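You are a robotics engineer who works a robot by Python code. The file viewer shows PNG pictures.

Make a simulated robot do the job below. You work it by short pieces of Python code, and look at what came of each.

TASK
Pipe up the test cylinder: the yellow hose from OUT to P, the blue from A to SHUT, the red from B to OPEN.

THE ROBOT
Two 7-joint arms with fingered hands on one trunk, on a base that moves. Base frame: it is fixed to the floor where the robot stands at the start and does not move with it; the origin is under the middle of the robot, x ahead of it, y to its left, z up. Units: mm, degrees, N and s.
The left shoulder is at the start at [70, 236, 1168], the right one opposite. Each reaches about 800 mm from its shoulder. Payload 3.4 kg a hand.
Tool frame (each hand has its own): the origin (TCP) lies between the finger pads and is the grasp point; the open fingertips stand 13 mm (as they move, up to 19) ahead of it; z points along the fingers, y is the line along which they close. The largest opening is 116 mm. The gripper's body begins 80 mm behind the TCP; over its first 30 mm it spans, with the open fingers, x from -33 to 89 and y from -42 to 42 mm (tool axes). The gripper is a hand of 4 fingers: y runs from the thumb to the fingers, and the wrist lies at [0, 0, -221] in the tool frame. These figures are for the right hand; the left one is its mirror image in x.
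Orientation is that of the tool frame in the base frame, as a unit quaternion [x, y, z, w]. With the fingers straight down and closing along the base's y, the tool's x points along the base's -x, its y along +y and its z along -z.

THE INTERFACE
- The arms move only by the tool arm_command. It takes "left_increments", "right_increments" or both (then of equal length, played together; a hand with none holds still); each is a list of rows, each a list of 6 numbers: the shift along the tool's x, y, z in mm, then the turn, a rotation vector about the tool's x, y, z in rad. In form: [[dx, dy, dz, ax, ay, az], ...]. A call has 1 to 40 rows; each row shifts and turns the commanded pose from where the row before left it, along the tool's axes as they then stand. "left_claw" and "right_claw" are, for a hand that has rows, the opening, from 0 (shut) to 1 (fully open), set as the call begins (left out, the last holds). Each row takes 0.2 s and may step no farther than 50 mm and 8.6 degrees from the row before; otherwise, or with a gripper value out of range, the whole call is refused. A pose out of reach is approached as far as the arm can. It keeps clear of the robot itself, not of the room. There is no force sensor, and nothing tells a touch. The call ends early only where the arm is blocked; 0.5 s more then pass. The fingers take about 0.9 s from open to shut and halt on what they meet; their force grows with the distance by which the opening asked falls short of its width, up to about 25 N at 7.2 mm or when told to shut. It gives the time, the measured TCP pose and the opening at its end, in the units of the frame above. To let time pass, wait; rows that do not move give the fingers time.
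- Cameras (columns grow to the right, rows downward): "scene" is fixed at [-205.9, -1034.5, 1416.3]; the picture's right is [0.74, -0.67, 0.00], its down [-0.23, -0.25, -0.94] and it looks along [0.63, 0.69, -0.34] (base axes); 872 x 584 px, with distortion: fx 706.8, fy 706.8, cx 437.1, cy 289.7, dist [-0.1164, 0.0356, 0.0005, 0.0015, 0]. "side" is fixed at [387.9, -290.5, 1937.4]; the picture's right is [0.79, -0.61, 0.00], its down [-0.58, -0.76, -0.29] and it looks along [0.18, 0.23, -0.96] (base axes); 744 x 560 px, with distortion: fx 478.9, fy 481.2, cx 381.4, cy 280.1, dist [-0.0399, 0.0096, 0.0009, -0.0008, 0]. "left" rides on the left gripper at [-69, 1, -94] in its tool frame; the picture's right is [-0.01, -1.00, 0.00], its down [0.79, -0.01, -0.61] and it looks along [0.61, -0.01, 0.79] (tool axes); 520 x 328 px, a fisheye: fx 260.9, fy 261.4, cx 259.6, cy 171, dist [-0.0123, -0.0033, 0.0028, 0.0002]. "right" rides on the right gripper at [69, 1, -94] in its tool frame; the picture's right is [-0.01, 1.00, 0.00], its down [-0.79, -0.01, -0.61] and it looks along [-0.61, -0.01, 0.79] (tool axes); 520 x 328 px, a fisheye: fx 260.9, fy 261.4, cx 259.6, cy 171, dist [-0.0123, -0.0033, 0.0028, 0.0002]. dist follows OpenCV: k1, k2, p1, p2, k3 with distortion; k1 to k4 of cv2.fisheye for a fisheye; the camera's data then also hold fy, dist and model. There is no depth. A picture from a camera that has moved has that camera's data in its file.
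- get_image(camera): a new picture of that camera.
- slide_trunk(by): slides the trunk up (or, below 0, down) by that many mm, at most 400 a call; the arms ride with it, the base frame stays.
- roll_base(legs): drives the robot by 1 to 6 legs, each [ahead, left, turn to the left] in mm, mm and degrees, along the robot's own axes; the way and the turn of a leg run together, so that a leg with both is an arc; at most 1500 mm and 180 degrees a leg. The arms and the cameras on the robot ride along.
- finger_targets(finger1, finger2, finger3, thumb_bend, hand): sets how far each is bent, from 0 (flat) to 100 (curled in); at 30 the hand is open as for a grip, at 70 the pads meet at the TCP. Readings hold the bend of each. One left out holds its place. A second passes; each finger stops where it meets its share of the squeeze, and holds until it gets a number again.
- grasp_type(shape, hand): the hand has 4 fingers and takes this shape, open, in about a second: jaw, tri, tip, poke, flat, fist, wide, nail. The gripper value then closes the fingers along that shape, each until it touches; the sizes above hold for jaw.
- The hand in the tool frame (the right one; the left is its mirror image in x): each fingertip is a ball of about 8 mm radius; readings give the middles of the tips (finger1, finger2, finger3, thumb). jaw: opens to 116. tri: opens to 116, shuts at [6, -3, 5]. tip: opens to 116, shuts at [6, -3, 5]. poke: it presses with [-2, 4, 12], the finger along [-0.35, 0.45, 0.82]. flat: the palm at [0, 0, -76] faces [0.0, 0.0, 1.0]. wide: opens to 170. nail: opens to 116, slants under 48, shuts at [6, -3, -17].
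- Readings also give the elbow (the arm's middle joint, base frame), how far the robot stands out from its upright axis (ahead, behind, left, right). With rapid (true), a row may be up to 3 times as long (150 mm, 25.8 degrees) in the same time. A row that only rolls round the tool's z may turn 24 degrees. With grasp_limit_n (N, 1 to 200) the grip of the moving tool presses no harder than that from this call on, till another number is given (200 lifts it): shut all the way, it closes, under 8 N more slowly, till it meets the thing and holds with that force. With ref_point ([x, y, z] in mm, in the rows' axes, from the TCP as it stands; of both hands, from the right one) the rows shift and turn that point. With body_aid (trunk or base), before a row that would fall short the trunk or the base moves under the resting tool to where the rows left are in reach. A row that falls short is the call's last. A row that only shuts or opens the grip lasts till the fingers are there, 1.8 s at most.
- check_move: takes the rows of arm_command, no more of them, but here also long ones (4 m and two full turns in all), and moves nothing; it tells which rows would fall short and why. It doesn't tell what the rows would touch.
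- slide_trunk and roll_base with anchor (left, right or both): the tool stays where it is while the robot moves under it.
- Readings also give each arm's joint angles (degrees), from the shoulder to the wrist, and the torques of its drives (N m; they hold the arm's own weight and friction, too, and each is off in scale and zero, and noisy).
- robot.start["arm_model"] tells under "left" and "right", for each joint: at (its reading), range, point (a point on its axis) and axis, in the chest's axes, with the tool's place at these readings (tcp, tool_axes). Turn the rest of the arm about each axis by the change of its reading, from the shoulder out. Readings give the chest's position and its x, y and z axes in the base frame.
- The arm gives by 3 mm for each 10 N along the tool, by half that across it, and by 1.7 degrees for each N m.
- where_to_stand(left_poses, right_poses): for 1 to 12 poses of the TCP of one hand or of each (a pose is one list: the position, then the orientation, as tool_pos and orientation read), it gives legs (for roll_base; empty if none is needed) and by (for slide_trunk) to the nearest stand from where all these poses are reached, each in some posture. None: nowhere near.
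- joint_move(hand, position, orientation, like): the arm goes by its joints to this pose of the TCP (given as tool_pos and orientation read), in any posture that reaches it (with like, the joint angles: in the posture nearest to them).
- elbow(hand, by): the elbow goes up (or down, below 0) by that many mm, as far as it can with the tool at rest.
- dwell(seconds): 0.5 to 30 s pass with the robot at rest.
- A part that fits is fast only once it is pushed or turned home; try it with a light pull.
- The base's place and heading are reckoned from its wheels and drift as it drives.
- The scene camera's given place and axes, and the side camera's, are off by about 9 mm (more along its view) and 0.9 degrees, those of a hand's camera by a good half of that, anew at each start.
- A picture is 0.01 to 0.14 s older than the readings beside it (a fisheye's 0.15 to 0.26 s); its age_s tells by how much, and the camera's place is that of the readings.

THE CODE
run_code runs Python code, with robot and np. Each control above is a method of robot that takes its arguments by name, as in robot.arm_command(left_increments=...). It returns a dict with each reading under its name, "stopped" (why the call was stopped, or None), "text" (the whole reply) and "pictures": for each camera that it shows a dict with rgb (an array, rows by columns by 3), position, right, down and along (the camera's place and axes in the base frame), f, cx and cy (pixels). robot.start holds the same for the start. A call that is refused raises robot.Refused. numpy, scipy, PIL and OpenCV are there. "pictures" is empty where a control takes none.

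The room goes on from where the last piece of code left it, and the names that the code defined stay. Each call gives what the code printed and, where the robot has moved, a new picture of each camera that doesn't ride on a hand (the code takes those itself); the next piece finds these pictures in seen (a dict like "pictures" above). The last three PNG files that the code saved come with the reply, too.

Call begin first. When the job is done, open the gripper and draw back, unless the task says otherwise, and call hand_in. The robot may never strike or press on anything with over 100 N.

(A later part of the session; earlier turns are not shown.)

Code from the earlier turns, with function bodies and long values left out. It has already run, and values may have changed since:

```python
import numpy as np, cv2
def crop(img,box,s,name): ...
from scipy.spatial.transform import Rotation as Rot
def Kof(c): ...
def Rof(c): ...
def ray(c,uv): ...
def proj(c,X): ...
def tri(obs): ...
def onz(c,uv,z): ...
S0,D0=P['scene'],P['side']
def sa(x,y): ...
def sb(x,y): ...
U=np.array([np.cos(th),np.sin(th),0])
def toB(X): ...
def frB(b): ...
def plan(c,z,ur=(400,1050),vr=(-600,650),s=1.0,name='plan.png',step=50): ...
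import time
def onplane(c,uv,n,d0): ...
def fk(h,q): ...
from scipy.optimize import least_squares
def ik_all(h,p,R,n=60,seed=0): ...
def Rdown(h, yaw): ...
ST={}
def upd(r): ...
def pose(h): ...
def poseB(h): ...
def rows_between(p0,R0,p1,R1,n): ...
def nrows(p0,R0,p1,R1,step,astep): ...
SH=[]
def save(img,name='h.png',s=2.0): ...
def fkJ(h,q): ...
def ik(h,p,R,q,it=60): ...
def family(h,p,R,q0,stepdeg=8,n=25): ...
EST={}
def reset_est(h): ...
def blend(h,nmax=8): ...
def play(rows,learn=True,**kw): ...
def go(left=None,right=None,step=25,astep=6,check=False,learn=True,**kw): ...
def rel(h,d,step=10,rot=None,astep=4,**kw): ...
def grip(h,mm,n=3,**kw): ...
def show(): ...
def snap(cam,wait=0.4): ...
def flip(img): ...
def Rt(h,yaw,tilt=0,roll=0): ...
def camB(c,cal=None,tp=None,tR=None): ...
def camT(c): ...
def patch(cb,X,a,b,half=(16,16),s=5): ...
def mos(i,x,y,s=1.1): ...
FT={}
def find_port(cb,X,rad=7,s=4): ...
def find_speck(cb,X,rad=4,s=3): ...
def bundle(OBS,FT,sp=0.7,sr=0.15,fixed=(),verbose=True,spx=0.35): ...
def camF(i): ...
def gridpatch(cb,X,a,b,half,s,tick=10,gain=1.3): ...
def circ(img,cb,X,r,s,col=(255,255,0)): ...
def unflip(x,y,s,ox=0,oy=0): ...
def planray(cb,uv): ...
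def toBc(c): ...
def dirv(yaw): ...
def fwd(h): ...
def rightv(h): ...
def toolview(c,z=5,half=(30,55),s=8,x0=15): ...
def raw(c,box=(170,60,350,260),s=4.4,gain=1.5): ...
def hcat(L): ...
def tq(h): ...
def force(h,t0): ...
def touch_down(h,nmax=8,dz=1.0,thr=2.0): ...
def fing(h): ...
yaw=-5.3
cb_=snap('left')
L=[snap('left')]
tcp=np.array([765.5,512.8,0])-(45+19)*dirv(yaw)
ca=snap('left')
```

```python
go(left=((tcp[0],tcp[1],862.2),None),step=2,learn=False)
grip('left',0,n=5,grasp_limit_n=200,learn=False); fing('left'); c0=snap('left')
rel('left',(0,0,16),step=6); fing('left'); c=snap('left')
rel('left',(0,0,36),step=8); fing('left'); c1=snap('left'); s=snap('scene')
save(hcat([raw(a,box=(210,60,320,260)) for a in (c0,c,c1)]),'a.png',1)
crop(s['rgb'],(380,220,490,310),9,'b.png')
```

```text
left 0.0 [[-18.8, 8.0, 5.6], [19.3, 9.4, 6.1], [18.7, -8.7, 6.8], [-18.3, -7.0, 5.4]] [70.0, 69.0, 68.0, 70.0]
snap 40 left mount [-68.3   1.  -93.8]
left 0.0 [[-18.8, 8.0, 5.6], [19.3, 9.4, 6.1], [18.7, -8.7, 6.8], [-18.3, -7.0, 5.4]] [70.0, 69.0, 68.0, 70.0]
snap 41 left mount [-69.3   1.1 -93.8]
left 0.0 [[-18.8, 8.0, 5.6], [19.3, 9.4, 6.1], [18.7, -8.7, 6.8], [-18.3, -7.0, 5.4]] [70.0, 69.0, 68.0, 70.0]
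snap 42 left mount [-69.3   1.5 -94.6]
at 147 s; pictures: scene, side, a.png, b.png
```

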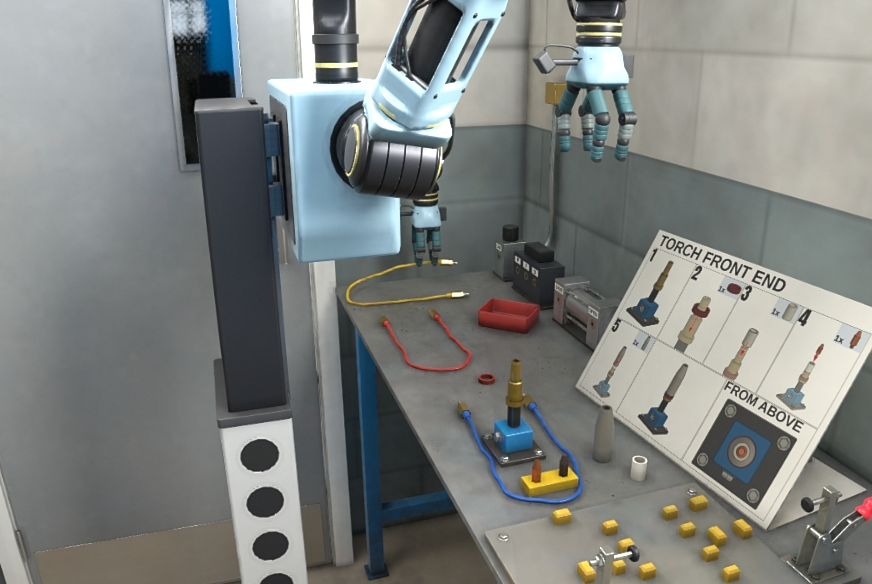

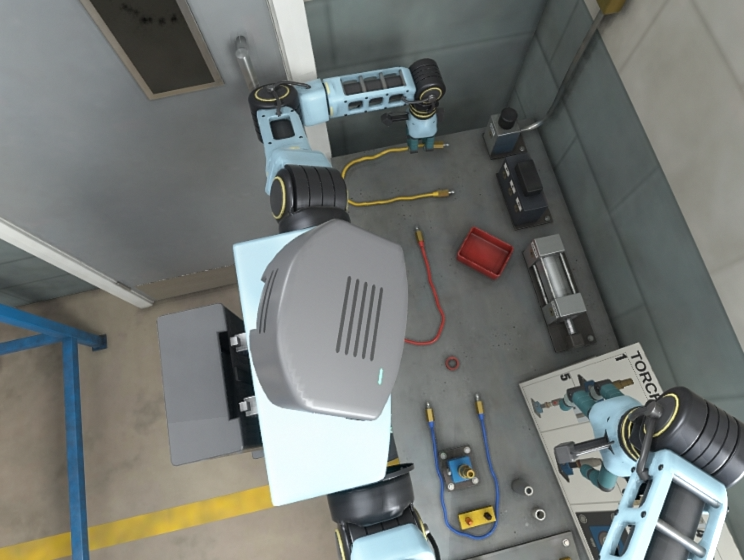

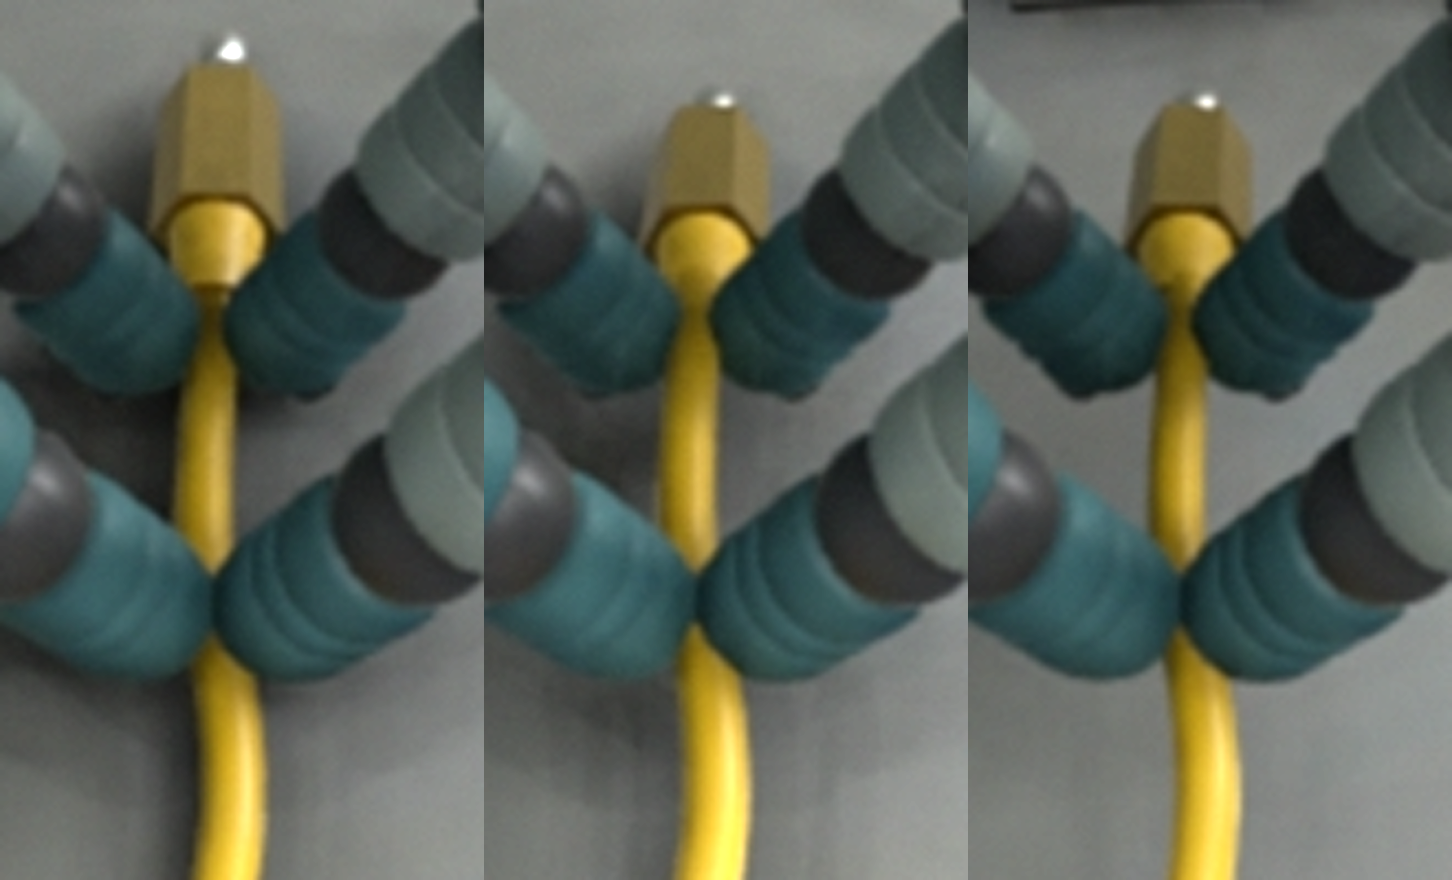

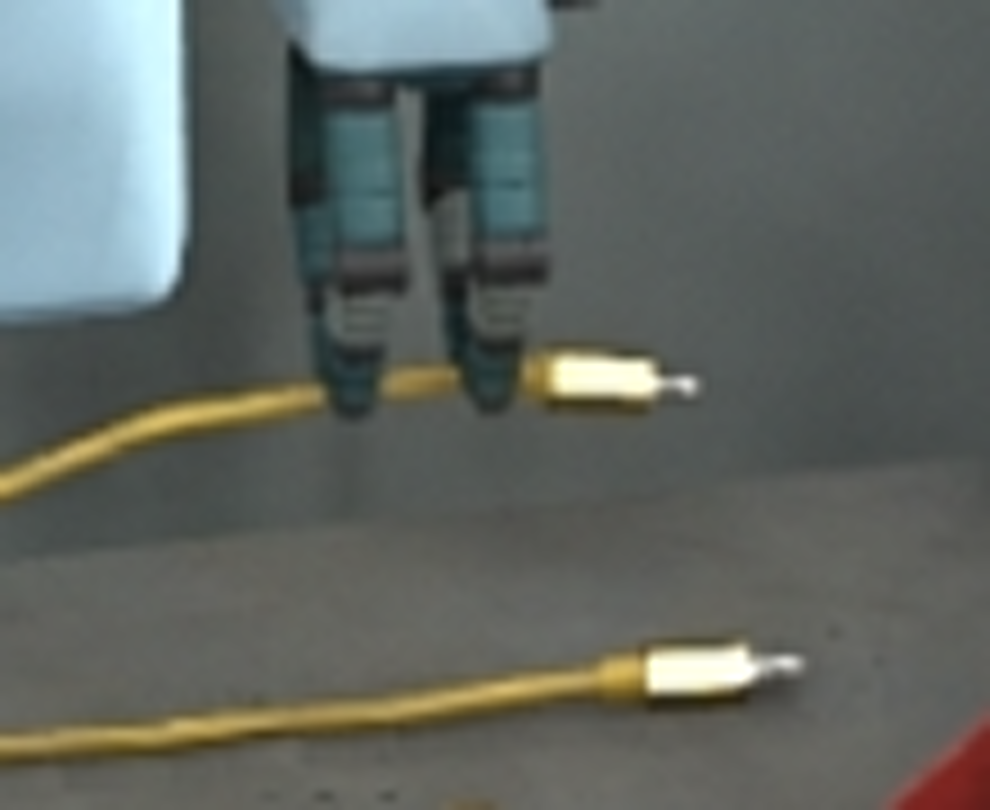

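```python
show(); print(ST['robot x, y, heading'],ST['chest axes'],ST['left_joint torques'])
for i in (39,40,41,42):
    s_=SH[i]['st']; print(i,s_['robot x, y, heading'],toB(s_['chest position']),toB(s_['left_elbow']),s_['left_joint torques'],s_['chest axes'][0],s_['stands out'],toB(s_['right_tool_pos']))
crop(seen['side']['rgb'],(200,20,380,200),5,'a.png')
print(toB(tri([(S0,np.array((284,263.))),(D0,np.array((281,159.)))])[0]))
print([toB(onplane(D0,uv,U,377)) for uv in [(241,42),(240,50),(281,159)]])
```

```text
left est [702.  518.7 914.4] meas-est [ 0.9 -0.7  0.2] x [0.995, -0.095, 0.002] z [0.002, 0.0, -1.0] op 0.0 elb [ 397.7  481.5 1167.1] q [-28.1, 61.9, 22.3, 99.6, -115.8, 85.7, 82.6]
right est [ 735.7 -173.7 1276.1] meas-est [ 1.8 -0.9 -1. ] x [-1.0, -0.007, 0.004] z [-0.004, 0.001, -1.0] op 69.4 elb [ 501.9 -372.1 1516.7] q [-10.5, 146.5, 37.4, 112.4, -33.2, 81.8, 133.3]
chest [ 367.8   -0.9 1288.8] t 147.2
[327.7, -156.9, -24.3] [[0.9103, -0.4139, -0.0029], [0.4139, 0.9103, 0.0], [0.0027, -0.0012, 1.0]] [2.72, 10.62, 5.57, 2.43, 0.02, 0.12, 0.06]
39 [327.7, -156.8, -24.3] [ 365.7    0.1 1288.4] [ 404.3  474.1 1155. ] [3.77, 9.08, 4.88, 2.56, 0.01, 0.07, -0.03] [0.9105, -0.4136, -0.0014] [421.0, 263.0, 579.0, 445.0] [ 735.1 -173.5 1276.2]
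40 [327.7, -156.8, -24.3] [ 364.    -1.1 1288.7] [ 405.6  472.2 1152.9] [2.59, 6.97, 2.87, 1.12, 0.04, -0.03, 0.06] [0.9105, -0.4135, -0.0007] [421.0, 263.0, 568.0, 446.0] [ 735.5 -174.6 1276.9]
41 [327.7, -156.8, -24.3] [ 365.7   -0.4 1287.5] [ 405.1  476.9 1162.7] [3.94, 9.71, 5.19, 2.7, 0.06, 0.15, 0.07] [0.9104, -0.4136, -0.0015] [421.0, 263.0, 570.0, 445.0] [ 734.7 -173.1 1275.8]
42 [327.7, -156.9, -24.3] [ 367.8   -0.9 1288.8] [ 397.7  481.5 1167.1] [2.72, 10.62, 5.57, 2.43, 0.02, 0.12, 0.06] [0.9103, -0.4139, -0.0029] [422.0, 263.0, 571.0, 447.0] [ 737.5 -174.5 1275.1]
[376.6 551.  929. ]
[array([ 377. ,  577.7, 1269.6]), array([ 377. ,  534.8, 1295.7]), array([377. , 541.7, 943.8])]
at 147 s; pictures: a.png
```

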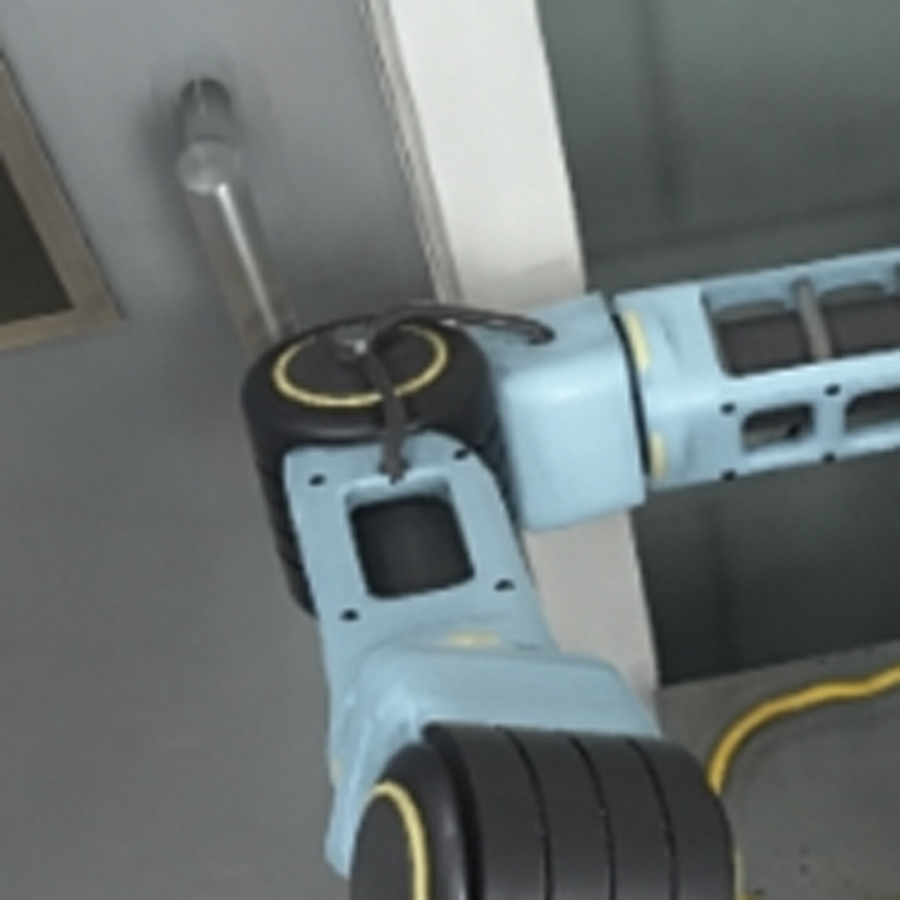

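```python
go(left=((770,510,920),Rt('left',-3)),step=12); show(); print(ST['chest axes'][0],ST['left_joint torques'])
upd(robot.elbow(hand='left',by=-35)); blend('left'); show(); print(ST['chest axes'][0])
c=snap('left')
save(raw(c,box=(170,0,350,200),s=5),'a.png',1)
```

```text
left est [769.9 510.  920.1] meas-est [-0.5  0.3  0.4] x [0.999, -0.048, -0.0] z [-0.0, 0.002, -1.0] op 0.0 elb [ 465.4  478.9 1165.2] q [2.5, 63.5, -3.8, 87.8, -116.6, 88.0, 86.4]
right est [ 735.6 -173.5 1276.3] meas-est [-0.3  1.2  0.9] x [-1.0, -0.007, 0.002] z [-0.002, -0.0, -1.0] op 69.4 elb [ 501.1 -373.8 1517. ] q [-10.6, 146.5, 37.4, 112.4, -33.2, 81.8, 133.2]
chest [ 366.    -0.4 1288.6] t 149.1
[0.9105, -0.4136, -0.0017] [6.74, 10.51, 5.41, 2.6, -0.04, 0.06, 0.08]
left est [769.9 510.1 920. ] meas-est [-0.2  0.3 -0.5] x [0.999, -0.05, -0.0] z [-0.0, 0.002, -1.0] op 0.0 elb [ 469.1  453.5 1129.9] q [3.0, 52.7, 5.8, 87.5, -128.0, 96.0, 81.1]
right est [ 735.6 -173.5 1276.3] meas-est [-0.1  1.1  0.7] x [-1.0, -0.007, 0.002] z [-0.002, -0.0, -1.0] op 69.4 elb [ 502.2 -374.2 1519.7] q [-10.7, 146.5, 37.3, 112.5, -33.3, 81.6, 133.3]
chest [ 366.5   -0.4 1288.8] t 150.5
[0.9105, -0.4136, -0.0018]
snap 44 left mount [-68.3   0.7 -94.1]
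at 151 s; pictures: scene, side, a.png
```

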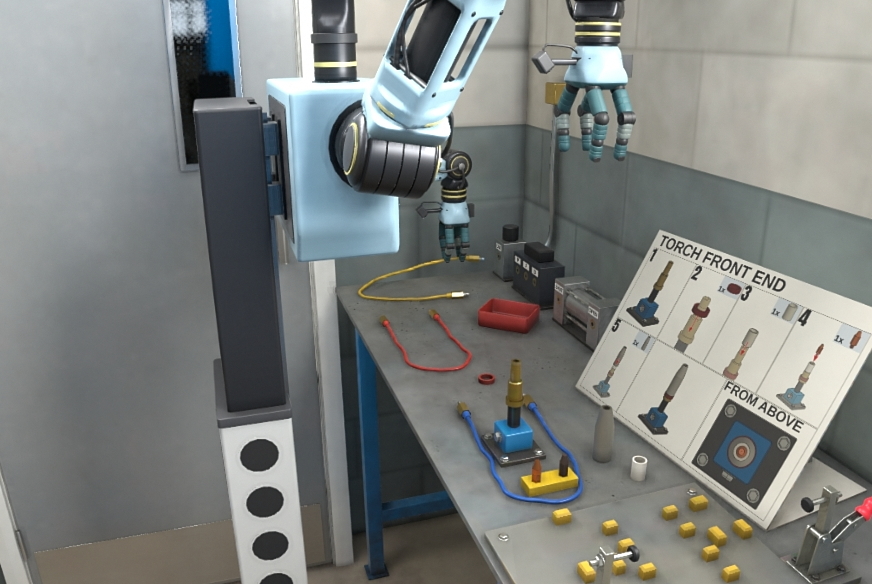

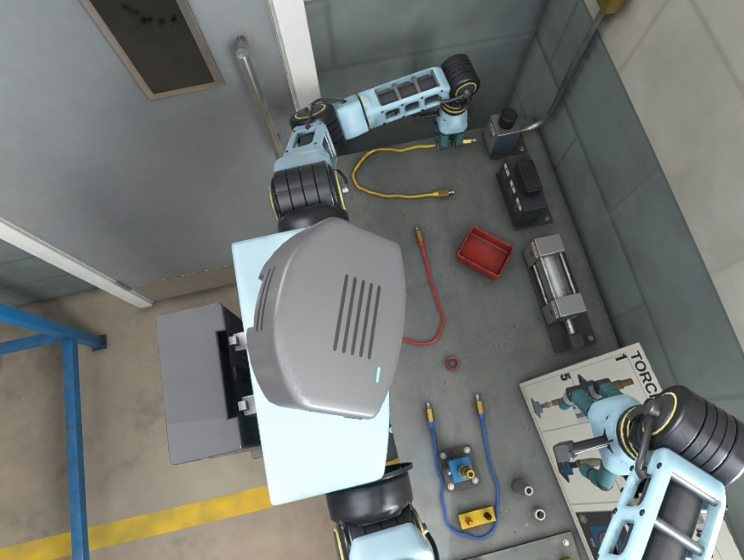

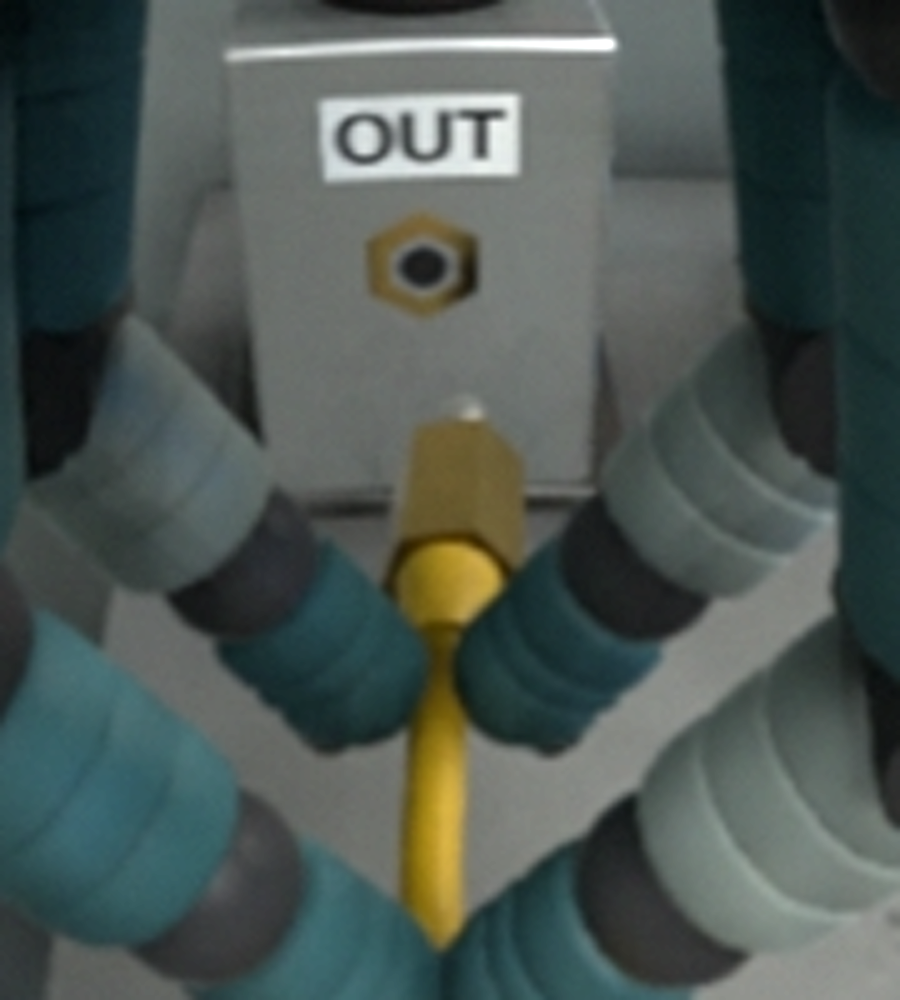

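```python
from scipy.ndimage import map_coordinates, gaussian_filter
DIM=dict(R=8.66,L=26.,rb0=6.5,rb1=4.8,Lb=12.,Ln=16.,rn=3.5)
def plugR(p):  # frame with x forward, y left, z up; p=(x,y,z,yaw,pitch(up+),roll)
    return Rot.from_euler('ZYX',[p[3],-p[4],p[5]],degrees=True).as_matrix()
def HF(h):     # upright hand frame (fwd,left,up) -> tool
    f=fwd(h); up=np.array([0,0,-1.]); return np.array([f,np.cross(up,f),up]).T
def camH(c):
    t=camT(c); M=HF(c['cam']).T; d=dict(t); d.update({k:M@t[k] for k in('position','right','down','along')}); return d
def plug_edges(p,cam,D=DIM,boot=True):
    R=plugR(p); o=R.T@(cam['position']-p[:3]); E=[]
    a=np.radians(np.arange(6)*60); Vx=np.c_[np.zeros(6),np.cos(a),np.sin(a)]*D['R']
    fn=np.c_[np.zeros(6),np.cos(a+np.pi/6),np.sin(a+np.pi/6)]; vis=(fn@o)>D['R']*0.866+4
    ex=np.array([1.,0,0])
    for i in range(6):
        j=(i+1)%6
        if vis[i] or vis[i-1]:
            w=1.0 if vis[i]!=vis[i-1] else 0.5
            for t in np.linspace(2.5,D['L']-2.5,9): E.append((Vx[i]-ex*t,ex,w))
        if vis[i]:
            for t in np.linspace(.2,.8,4):
                q=Vx[i]*(1-t)+Vx[j]*t; d=(Vx[j]-Vx[i])/D['R']
                E.append((q,d,1.0 if abs(q[1])>3 else 0.6)); E.append((q-ex*D['L'],d,0.7))
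    if boot:
        ph=np.arctan2(o[2],o[1])
        for sg in (1,-1):
            n=np.array([0,np.cos(ph+sg*1.62),np.sin(ph+sg*1.62)])
            for t in np.linspace(.35,.9,4): E.append((-ex*(D['L']+t*D['Lb'])+n*(D['rb0']+(D['rb1']-D['rb0'])*t),ex*D['Lb']+n*(D['rb0']-D['rb1']),0.6))
    return np.array([e[0] for e in E]),np.array([e[1] for e in E]),np.array([e[2] for e in E])
def fingermask(img):
    f=img.astype(float); m=(f[...,1]-f[...,0]>0.16*f[...,1]+3)&(f[...,2]-f[...,0]>0.14*f[...,2]+3)&(f[...,2]<1.45*f[...,1])
    return cv2.dilate(m.astype(np.uint8),np.ones((3,3),np.uint8),iterations=1)>0
def fit_plug(cam,p0,prior=None,D=DIM,rads=(4,3,2,1.5,1.2,1.2),boot=True):
    img=gaussian_filter(cam['rgb'].astype(float),(0.4,0.4,0)); fm=fingermask(cam['rgb']); p=np.array(p0,float); p00=p.copy()
    lg=np.sqrt(img+8); ch=[lg[...,0],lg[...,1],lg[...,2],1.5*(lg[...,0]-lg[...,2])]
    for rad in rads:
        Q,T,W=plug_edges(p,cam,D,boot); R=plugR(p)
        uv=proj(cam,Q@R.T+p[:3]); t=proj(cam,(Q+0.1*T/np.linalg.norm(T,axis=1)[:,None])@R.T+p[:3])-uv; t/=np.linalg.norm(t,axis=1)[:,None]; n=np.c_[-t[:,1],t[:,0]]
        s=np.arange(-rad-.5,rad+.51,0.1); G=0
        for chn in ch:
            pr=np.mean([map_coordinates(chn,((uv+k*t)[:,None,:]+s[None,:,None]*n[:,None,:])[...,::-1].transpose(2,0,1),order=3,mode='nearest') for k in(-1,0,1)],0)
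            G=G+(pr[:,10:]-pr[:,:-10])**2
        G=np.sqrt(G); ss=s[5:-5]; k=np.argmax(G*np.exp(-0.5*(ss/(1.5*rad))**2),1); g=G[np.arange(len(k)),k]; tgt=uv+ss[k][:,None]*n
        ij=np.clip(np.round(tgt).astype(int),0,[519,327]); ok=(~fm[ij[:,1],ij[:,0]])&(k>0)&(k<len(ss)-1)
        w=W*np.clip(g/0.8,0,1)*ok
        def f(x):
            e=((proj(cam,Q@plugR(x).T+x[:3])-tgt)*n).sum(1)*w/0.4
            return np.r_[e,(x-p00)/np.array([8,8,8,12,12,15.]),prior(x) if prior else []]
        sol=least_squares(f,p,loss='cauchy',f_scale=1.5); p=sol.x
    e=((proj(cam,Q@plugR(p).T+p[:3])-tgt)*n).sum(1)
    return p,dict(rms=np.sqrt((w*e**2).sum()/w.sum()),n=int((w>0.2).sum()),tgt=tgt[w>0.2],sd=np.sqrt(np.diag(np.linalg.inv(sol.jac.T@sol.jac))))
def ppt(p,x): return p[:3]+plugR(p)[:,0]*x
def overlay(cam,p,box=None,s=7,D=DIM,extra=None,gain=1.5,pts=None):
    uv0=proj(cam,ppt(p,-10))
    if box is None: box=(int(uv0[0])-32,int(uv0[1])-50,int(uv0[0])+32,int(uv0[1])+55)
    x0,y0,x1,y1=box; x0=max(x0,0);y0=max(y0,0)
    im=np.clip(cv2.resize(cam['rgb'][y0:y1,x0:x1],None,fx=s,fy=s,interpolation=cv2.INTER_CUBIC)*gain,0,255).astype(np.uint8)
    def pl(X,col,closed=True):
        uv=(proj(cam,X)-[x0,y0]+.5)*s-.5; cv2.polylines(im,[np.round(uv*8).astype(np.int32)],closed,col,1,cv2.LINE_AA,3)
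    R=plugR(p); tr=lambda Q:Q@R.T+p[:3]; a=np.radians(np.arange(6)*60); b=np.linspace(0,2*np.pi,30)
    for x in(0,-D['L']): pl(tr(np.c_[np.full(6,x),D['R']*np.cos(a),D['R']*np.sin(a)]),(255,0,255))
    pl(tr(np.c_[np.full(30,-D['L']-D['Lb']),D['rb1']*np.cos(b),D['rb1']*np.sin(b)]),(0,255,255))
    C=ppt(p,D['Ln']-D['rn']); d=C-cam['position']; d/=np.linalg.norm(d); e1=np.cross(d,[.3,.5,.1]); e1/=np.linalg.norm(e1); e2=np.cross(d,e1)
    pl(C+D['rn']*(np.cos(b)[:,None]*e1+np.sin(b)[:,None]*e2),(0,255,255))
    for X in (extra or []): pl(X,(255,0,0))
    if pts is not None:
        for q in (pts-[x0,y0]+.5)*s-.5: cv2.circle(im,(int(q[0]),int(q[1])),1,(0,255,0),-1)
    return flip(im)
L=[]
for i,p0 in ((33,(-5,0.5,-7.5,0,0,0)),(39,(64,0.5,-7.5,0,0,0)),(40,(64,0,-5,-1,0,0)),(44,(63,-2,-12,-4,-8,5))):
    cam=camH(SH[i]); p,info=fit_plug(cam,p0); print(i,p,'boot end',ppt(p,-38),'tip',ppt(p,16),round(info['rms'],2),info['n'],info['sd'],'z',SH[i]['tp'][2]+p[2]); L.append(overlay(cam,p,s=5.5,pts=info['tgt']))
save(hcat(L),'a.png',1)
```

```text
33 [-6.   0.1 -7.1 -0.6  2.4 -0.5] boot end [-43.9   0.5  -8.7] tip [10.  -0.1 -6.4] 0.32 60 [0.3 0.1 0.4 0.2 0.7 0.9] z 858.9717931020637
39 [62.8  1.2 -6.5  0.2  1.4 -0.5] boot end [24.8  1.  -7.4] tip [78.8  1.2 -6.1] 0.28 67 [0.9 0.1 0.6 0.3 0.7 0.9] z 859.5898645024288
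40 [60.8  0.1 -2.8 -1.2  6.8 -0.8] boot end [23.1  0.9 -7.3] tip [76.7 -0.2 -0.9] 0.28 58 [1.1 0.1 0.7 0.4 0.7 0.9] z 859.414020861255
44 [ 63.1  -1.3 -12.7  -3.2  -3.3 -11.2] boot end [ 25.3   0.8 -10.5] tip [ 79.1  -2.2 -13.7] 0.44 50 [1.4 0.1 1.  0.4 0.7 1.4] z 907.2463432099638
at 151 s; pictures: a.png
```

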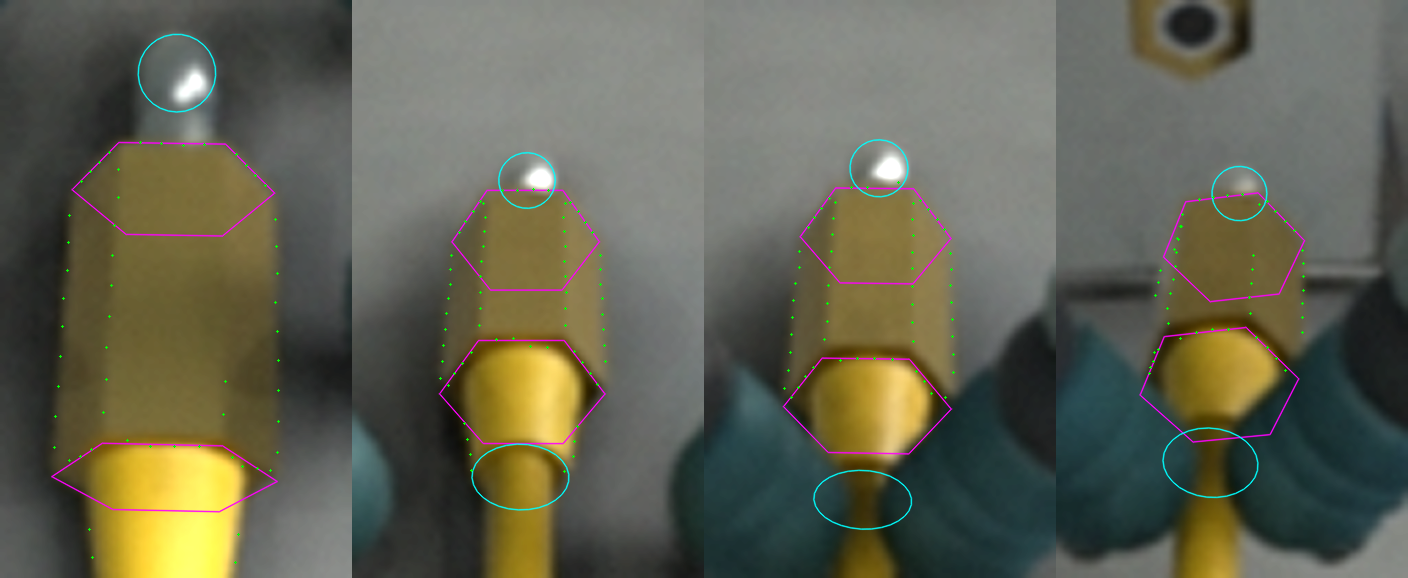

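```python
def render_regions(cam,p,box,D=DIM,ss=8,sig=0.75):
    x0,y0,x1,y1=box; W,H=x1-x0,y1-y0; lab=np.zeros((H*ss,W*ss),np.uint8); R=plugR(p); o=R.T@(cam['position']-p[:3])
    def fill(Q,l,hull=False):
        uv=((proj(cam,Q@R.T+p[:3])-[x0,y0]+.5)*ss-.5); q=np.round(uv*16).astype(np.int32)
        if hull: q=cv2.convexHull(q)
        cv2.fillConvexPoly(lab,q,int(l),cv2.LINE_8,4)
    b=np.linspace(0,2*np.pi,24,endpoint=False); cir=lambda x,r:np.c_[np.full(24,x),r*np.cos(b),r*np.sin(b)]
    a=np.radians(np.arange(6)*60); Vx=np.c_[np.zeros(6),np.cos(a),np.sin(a)]*D['R']; ex=np.array([D['L'],0,0])
    fn=np.c_[np.zeros(6),np.cos(a+np.pi/6),np.sin(a+np.pi/6)]
    fill(np.vstack([cir(0,D['rn']),cir(D['Ln']-D['rn'],D['rn']),cir(D['Ln']-1.2,D['rn']*.75),cir(D['Ln'],.3)]),9,True)
    for i in range(6):
        if fn[i]@o>D['R']*.866: fill(np.array([Vx[i],Vx[(i+1)%6],Vx[(i+1)%6]-ex,Vx[i]-ex]),1+i)
    if o[0]<-D['L']: fill(Vx-ex,7)
    fill(np.vstack([cir(-D['L'],D['rb0']),cir(-D['L']-D['Lb'],D['rb1'])]),8,True)
    out=[]
    for l in range(10):
        m=cv2.resize((lab==l).astype(np.float32),(W,H),interpolation=cv2.INTER_AREA); out.append(cv2.GaussianBlur(m,(0,0),sig))
    return np.array(out)
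def fit2(cam,p0,prior=None,D=DIM,it=10,dbg=False):
    p=np.array(p0,float); p00=p.copy(); uv=proj(cam,np.array([ppt(p,x) for x in(-38,16)])); m=26
    box=(max(int(uv[:,0].min())-m,0),max(int(uv[:,1].min())-m+8,0),min(int(uv[:,0].max())+m,520),min(int(uv[:,1].max())+m-8,328)); x0,y0,x1,y1=box
    I=np.sqrt(cam['rgb'][y0:y1,x0:x1].astype(np.float32)+8); fm=fingermask(cam['rgb'])[y0:y1,x0:x1]
    yy,xx=np.mgrid[0:y1-y0,0:x1-x0]
    for k in range(it):
        sig=0.75 if k>2 else 1.3; Ik=I if k>2 else cv2.GaussianBlur(I,(0,0),1.05)
        M=render_regions(cam,p,box,D,sig=sig)
        # local colour of each region (normalised convolution)
        C=[]
        for l in range(10):
            w=(M[l]**(8 if l!=7 else 4))*(~fm); s_=2.0 if l in(0,8,9) else 6.0
            C.append((cv2.GaussianBlur(Ik*w[...,None],(0,0),s_)+1e-4*(Ik*w[...,None]).sum((0,1))/(w.sum()+1e-9))/(cv2.GaussianBlur(w,(0,0),s_)[...,None]+1e-4))
        C=np.array(C); syn=lambda M:(M[...,None]*C).sum(0)
        S=syn(M); body=M[1:8].sum(0)
        use=(~fm)&(cv2.dilate((body>0.3).astype(np.uint8),np.ones((5,5),np.uint8))>0)
        st=np.array([.4,.2,.3,.8,.8,2.]); J=np.array([((syn(render_regions(cam,p+d,box,D,sig=sig))-syn(render_regions(cam,p-d,box,D,sig=sig)))[use]).ravel()/(2*d.sum()) for d in np.diag(st)]).T
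        r=(Ik-S)[use]; w=np.repeat(1/(1+(r**2).sum(1)/0.6**2),3); r=r.ravel()
        sc=1/0.6; A=J*np.sqrt(w)[:,None]*sc; bb=r*np.sqrt(w)*sc
        pf=lambda x:np.r_[(x-p00)/np.array([8,8,8,12,12,15.]),prior(x) if prior else []]
        r0=pf(p); Jp=np.array([(pf(p+d)-r0)/1e-3 for d in np.eye(6)*1e-3]).T
        A=np.vstack([A,Jp]); bb=np.r_[bb,-r0]; dp=np.linalg.lstsq(A,bb,rcond=None)[0]; p=p+dp*1.3
    info=dict(rms=float(np.sqrt((r**2).mean())),sd=np.sqrt(np.diag(np.linalg.inv(A.T@A))),last=dp,S=S,I=I)
    return p,info
L=[];t_=time.time()
for i,p0 in ((33,(-5,0.5,-7.5,0,0,0)),(12,(36,0,-10,-1,0,0)),(39,(63,0.5,-7.5,0,0,0)),(40,(63,0,-5,-1,0,0)),(44,(63,-2,-12,-4,-8,-8))):
    cam=camH(SH[i]); p,info=fit2(cam,p0); print(i,p,'boot end',ppt(p,-38),'tip',ppt(p,16),round(info['rms'],2),info['sd'],info['last'],'z',SH[i]['tp'][2]+p[2]); L.append(overlay(cam,p,s=4.5))
save(hcat(L),'a.png',1); print(time.time()-t_)
```

```text
33 [-4.5  0.1 -9.1 -0.9  2.8 -0.6] boot end [-42.5   0.7 -11. ] tip [11.5 -0.1 -8.3] 0.2 [0.1 0.  0.1 0.1 0.2 0.3] [ 0. -0.  0. -0.  0.  0.] z 856.9969661634824
12 [ 39.6  -0.  -13.7  -1.3   3.2  -0.4] boot end [  1.6   0.8 -15.8] tip [ 55.5  -0.4 -12.8] 0.23 [0.2 0.1 0.2 0.1 0.3 0.4] [-0.1 -0.   0.  -0.  -0.1 -0. ] z 855.4105828650722
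39 [66.1  1.3 -8.7  0.2  1.4 -0.2] boot end [28.1  1.1 -9.7] tip [82.1  1.3 -8.3] 0.3 [0.4 0.  0.2 0.1 0.3 0.5] [-0.7  0.   0.5  0.  -0.4  0.3] z 857.3368372940234
40 [65.6  0.3 -5.5 -0.3  6.9 -0.4] boot end [ 27.9   0.6 -10. ] tip [81.5  0.3 -3.5] 0.29 [0.3 0.  0.2 0.1 0.2 0.5] [ 0.2  0.  -0.1  0.   0.1  0. ] z 856.7436579750797
44 [ 65.9  -1.  -14.7  -2.4  -5.6  -9.7] boot end [ 28.1   0.5 -11. ] tip [ 81.8  -1.7 -16.3] 0.29 [0.7 0.1 0.5 0.2 0.3 0.6] [-1.2  0.   0.8  0.1 -0.3  0.3] z 905.2755952878224
4.0228612422943115
at 151 s; pictures: a.png
```

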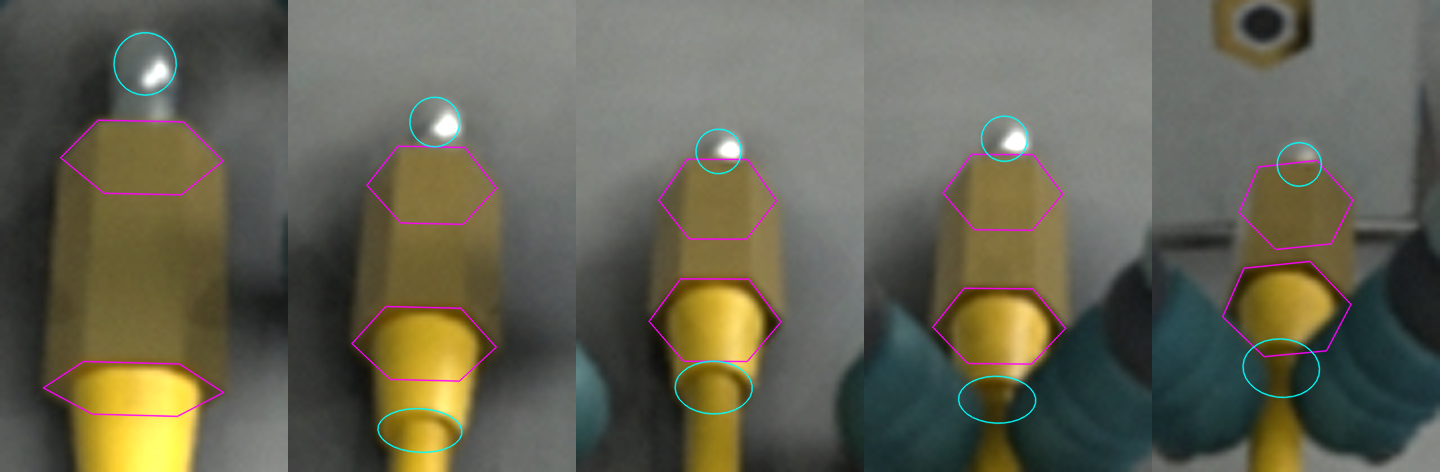

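```python
ref=((33,(-5,0.1,-7.5,-1,0,0)),(12,(37,0,-11,-1,0,0)),(25,(35,0.5,-19.5,0,0,0)),(39,(64,1.2,-7.5,0,0,0)),(29,(52,0,-4.5,0,0,0)),(20,(36,0.5,17,0,0,0)))
for R_,L_ in ((8.5,26.),(8.5,26.5)):
    D=dict(DIM,R=R_,L=L_,rb0=6.3,rb1=4.7); print(R_,L_)
    for i,p0 in ref:
        cam=camH(SH[i]); p,info=fit2(cam,p0,D=D); print('  ',i,p,round(info['rms'],3),'world',SH[i]['tp']+SH[i]['tR']@HF('left')@p[:3])
```

```text
8.5 26.0
   33 [-5.5  0.1 -7.8 -0.8  1.1 -0.6] 0.197 world [765.1 513.  858.3]
   12 [ 37.7  -0.  -11.9  -1.1   2.2  -0.4] 0.222 world [766.3 511.3 857.2]
   25 [ 35.4   1.1 -18.8   0.4   2.2  -0.8] 0.225 world [766.  513.1 859.2]
   39 [64.   1.3 -7.1  0.3  0.8 -0.3] 0.287 world [765.6 513.9 859.1]
   29 [51.3  0.1 -4.5 -0.3  1.7 -1.2] 0.263 world [764.9 513.  857.3]
   20 [34.7  1.  18.  -0.5  0.9  0.6] 0.221 world [765.3 513.1 857.9]
8.5 26.5
   33 [-5.   0.2 -8.6 -0.6 -0.2 -0.7] 0.198 world [765.6 513.  857.5]
   12 [ 38.5   0.  -12.8  -1.    1.4  -0.4] 0.222 world [767.2 511.3 856.4]
   25 [ 36.2   1.2 -19.7   0.5   1.3  -0.8] 0.225 world [766.8 513.1 858.4]
   39 [63.4  1.2 -6.8  0.3 -0.4 -0.4] 0.285 world [765.1 514.  859.4]
   29 [51.9  0.1 -4.9 -0.3  1.  -1.4] 0.261 world [765.4 512.9 856.8]
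   20 [35.   1.  17.7 -0.5  0.2  0.6] 0.223 world [765.6 513.  857.6]
at 151 s; pictures: none, as the robot has not moved
```

```python
DIM.update(R=8.5,L=26.3,rb0=6.3,rb1=4.7)
PL={}
def plugW(c,p):
    M=c['tR']@HF(c['cam']); R=M@plugR(p); d=R[:,0]
    return c['tp']+M@p[:3],d,np.degrees(np.arctan2(d[1],d[0])),np.degrees(np.arcsin(d[2]))
def look(h,port=None,p0=None,prior=None,name='a.png',s=7):
    c=snap(h); cam=camH(c); p,info=fit2(cam,PL[h] if p0 is None else p0,prior=prior); PL[h]=p
    sh,d,yw,pt=plugW(c,p); print('plug in hand',p,'bootend',ppt(p,-38.3),'rms',round(info['rms'],2),'| world sh',sh,'tip',sh+16*d,'yaw %.1f pitch %.1f'%(yw,pt))
    ex=[]; Y=None
    if port:
        uv,sc,Y=find_port(camB(c),FT[port],rad=4); print('port',port,'seen-known',Y-FT[port],'score %.2f'%sc,'tip-port',sh+16*d-(Y if sc>0.8 else FT[port]))
        b=np.linspace(0,2*np.pi,30)[:,None]; M=c['tR']@HF(h)
        ex=[((FT[port]+4*(np.cos(b)*[0,1,0]+np.sin(b)*[0,0,1]))-c['tp'])@M]
        if sc<0.8: Y=None
    im=overlay(cam,p,s=s,extra=ex); uv0=proj(cam,ppt(p,-10)); box=(int(uv0[0])-32,int(uv0[1])-50,int(uv0[0])+32,int(uv0[1])+55)
    rw=flip(np.clip(cv2.resize(c['rgb'][max(box[1],0):box[3],box[0]:box[2]],None,fx=s,fy=s,interpolation=cv2.INTER_CUBIC)*1.5,0,255).astype(np.uint8))
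    if name: save(hcat([im,rw]),name,1)
    c['plug']=p.copy(); c['Y']=Y; c['ov']=im
    return c
PYAW=-0.5
def aim(h,target,gap,turn=True,pitch=0,step=8,**kw):
    # put the nipple tip `gap` mm before target, plug along the port axis
    e=EST[h]; p=PL[h]; d=e['R']@HF(h)@plugR(p)[:,0]; n=dirv(PYAW); R=e['R']
    if turn:
        yw=np.degrees(np.arctan2(d[1],d[0])); pt=np.degrees(np.arcsin(d[2]))
        R=Rot.from_rotvec([0,0,np.radians(PYAW-yw)]).as_matrix()@R
        R=Rot.from_rotvec(-np.cross([0,0,1],n)*np.radians(pitch-pt)).as_matrix()@R
    pos=np.array(target)-gap*n-R@HF(h)@ppt(p,16)
    print('aim move',pos-e['p']); return go(**{h:(pos,R)},step=step,astep=2,**kw)
PL['left']=np.array([64,-1,-13,-2.4,-7,-10.])
c=look('left','OUT',name=None)
aim('left',FT['OUT'],14); c=look('left','OUT'); show()
```

```text
snap 45 left mount [-68.3   0.7 -94.1]
plug in hand [ 64.9  -1.1 -13.9  -2.4  -6.5 -10.1] bootend [26.9  0.5 -9.6] rms 0.28 | world sh [834.7 505.7 906.1] tip [850.5 504.2 904.3] yaw -5.3 pitch -6.5
port OUT seen-known [ 0.  -0.5  1.4] score 0.85 tip-port [-38.6  -5.6  -2.9]
aim move [23.1 -0.6 -7.7]
snap 46 left mount [-69.8  -0.  -94.1]
plug in hand [ 67.1  -1.5 -15.6  -3.2  -6.  -17.7] bootend [ 29.1   0.6 -11.6] rms 0.26 | world sh [861.6 510.  904.5] tip [877.6 509.7 904.7] yaw -1.3 pitch 0.5
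port OUT seen-known [ 0.  -0.8  0. ] score 0.84 tip-port [-11.5   0.2  -1.1]
left est [793.1 509.4 912.5] meas-est [ 0.7 -0.5  1.1] x [0.993, 0.031, 0.113] z [0.113, 0.0, -0.994] op 0.0 elb [ 465.5  446.1 1117.9] q [2.7, 50.3, 7.3, 87.1, -129.8, 89.9, 84.6]
right est [ 735.6 -173.4 1276.4] meas-est [-0.1  0.8  0.7] x [-1.0, -0.007, 0.002] z [-0.002, -0.0, -1.0] op 69.4 elb [ 502.2 -374.2 1519.7] q [-10.7, 146.5, 37.3, 112.5, -33.3, 81.6, 133.3]
chest [ 366.4   -0.6 1288.8] t 152.8
at 153 s; pictures: scene, side, a.png
```

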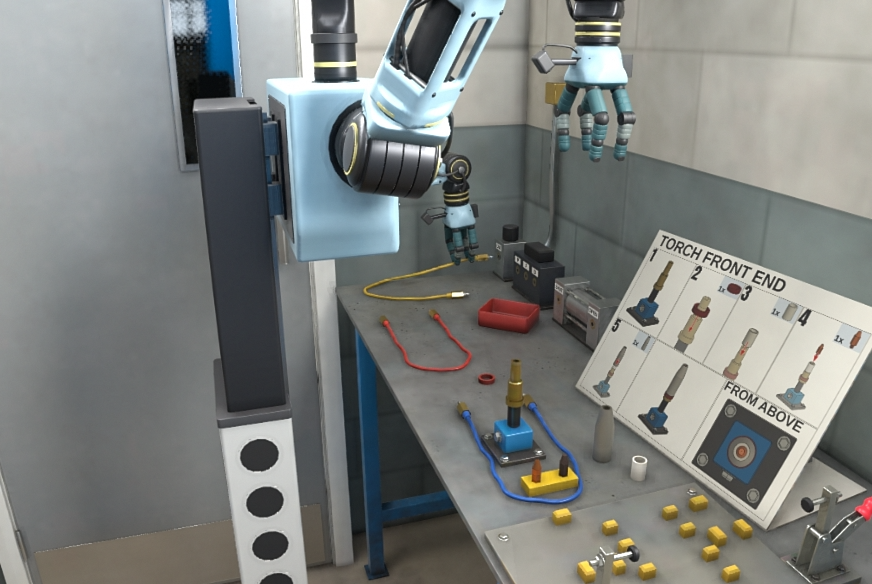

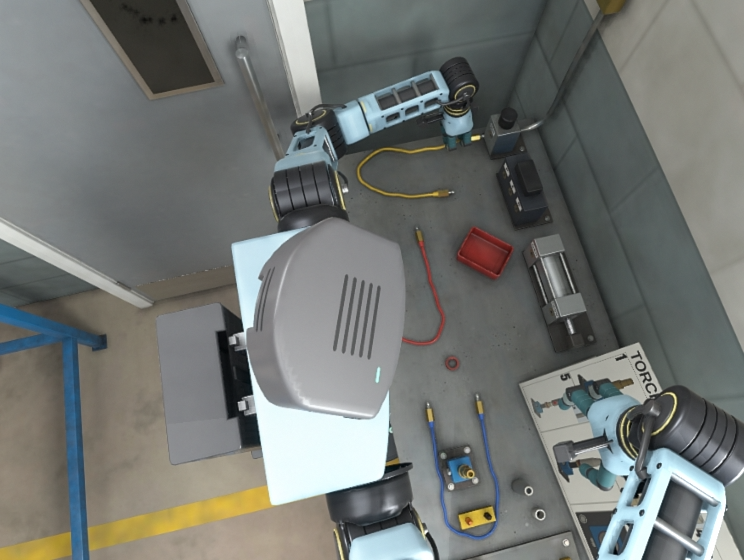

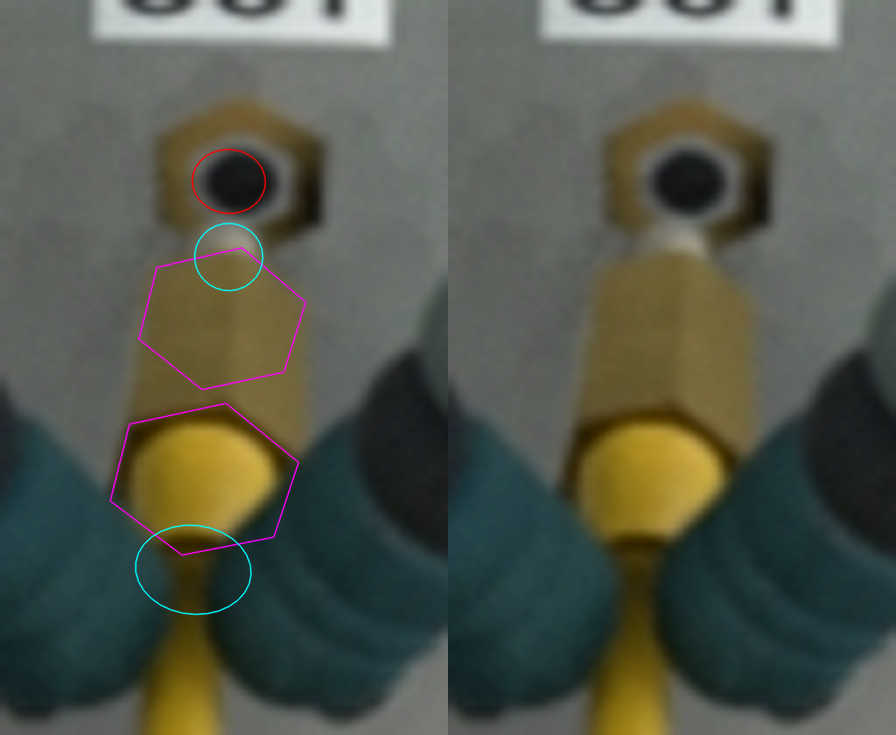

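```python
BE={'left':26.2}
def pri(h): return lambda x:np.array([(ppt(x,-38.3)[0]-BE[h])/0.15])
c=look('left','OUT',prior=pri('left'),name=None)
tg=c['Y'].copy()
aim('left',tg,3,step=4); c=look('left','OUT',prior=pri('left'))
```

```text
snap 47 left mount [-69.8  -0.  -94.1]
plug in hand [ 64.2  -1.7 -13.7  -3.3  -6.9 -21.4] bootend [26.2  0.5 -9.1] rms 0.28 | world sh [858.5 509.8 906.1] tip [874.5 509.4 906. ] yaw -1.4 pitch -0.5
port OUT seen-known [ 0.  -0.8  0. ] score 0.84 tip-port [-14.6  -0.1   0.2]
aim move [11.6 -1.2 -0.8]
snap 48 left mount [-69.1   1.4 -94.3]
plug in hand [ 64.3  -1.7 -13.3  -3.2  -6.1 -22.3] bootend [26.3  0.5 -9.2] rms 0.31 | world sh [870.1 509.8 906.1] tip [886.1 509.6 906.3] yaw -0.5 pitch 0.8
port OUT seen-known [0.  0.1 2.8] score 0.51 tip-port [-3.  -0.6  0.6]
at 154 s; pictures: scene, side, a.png
```

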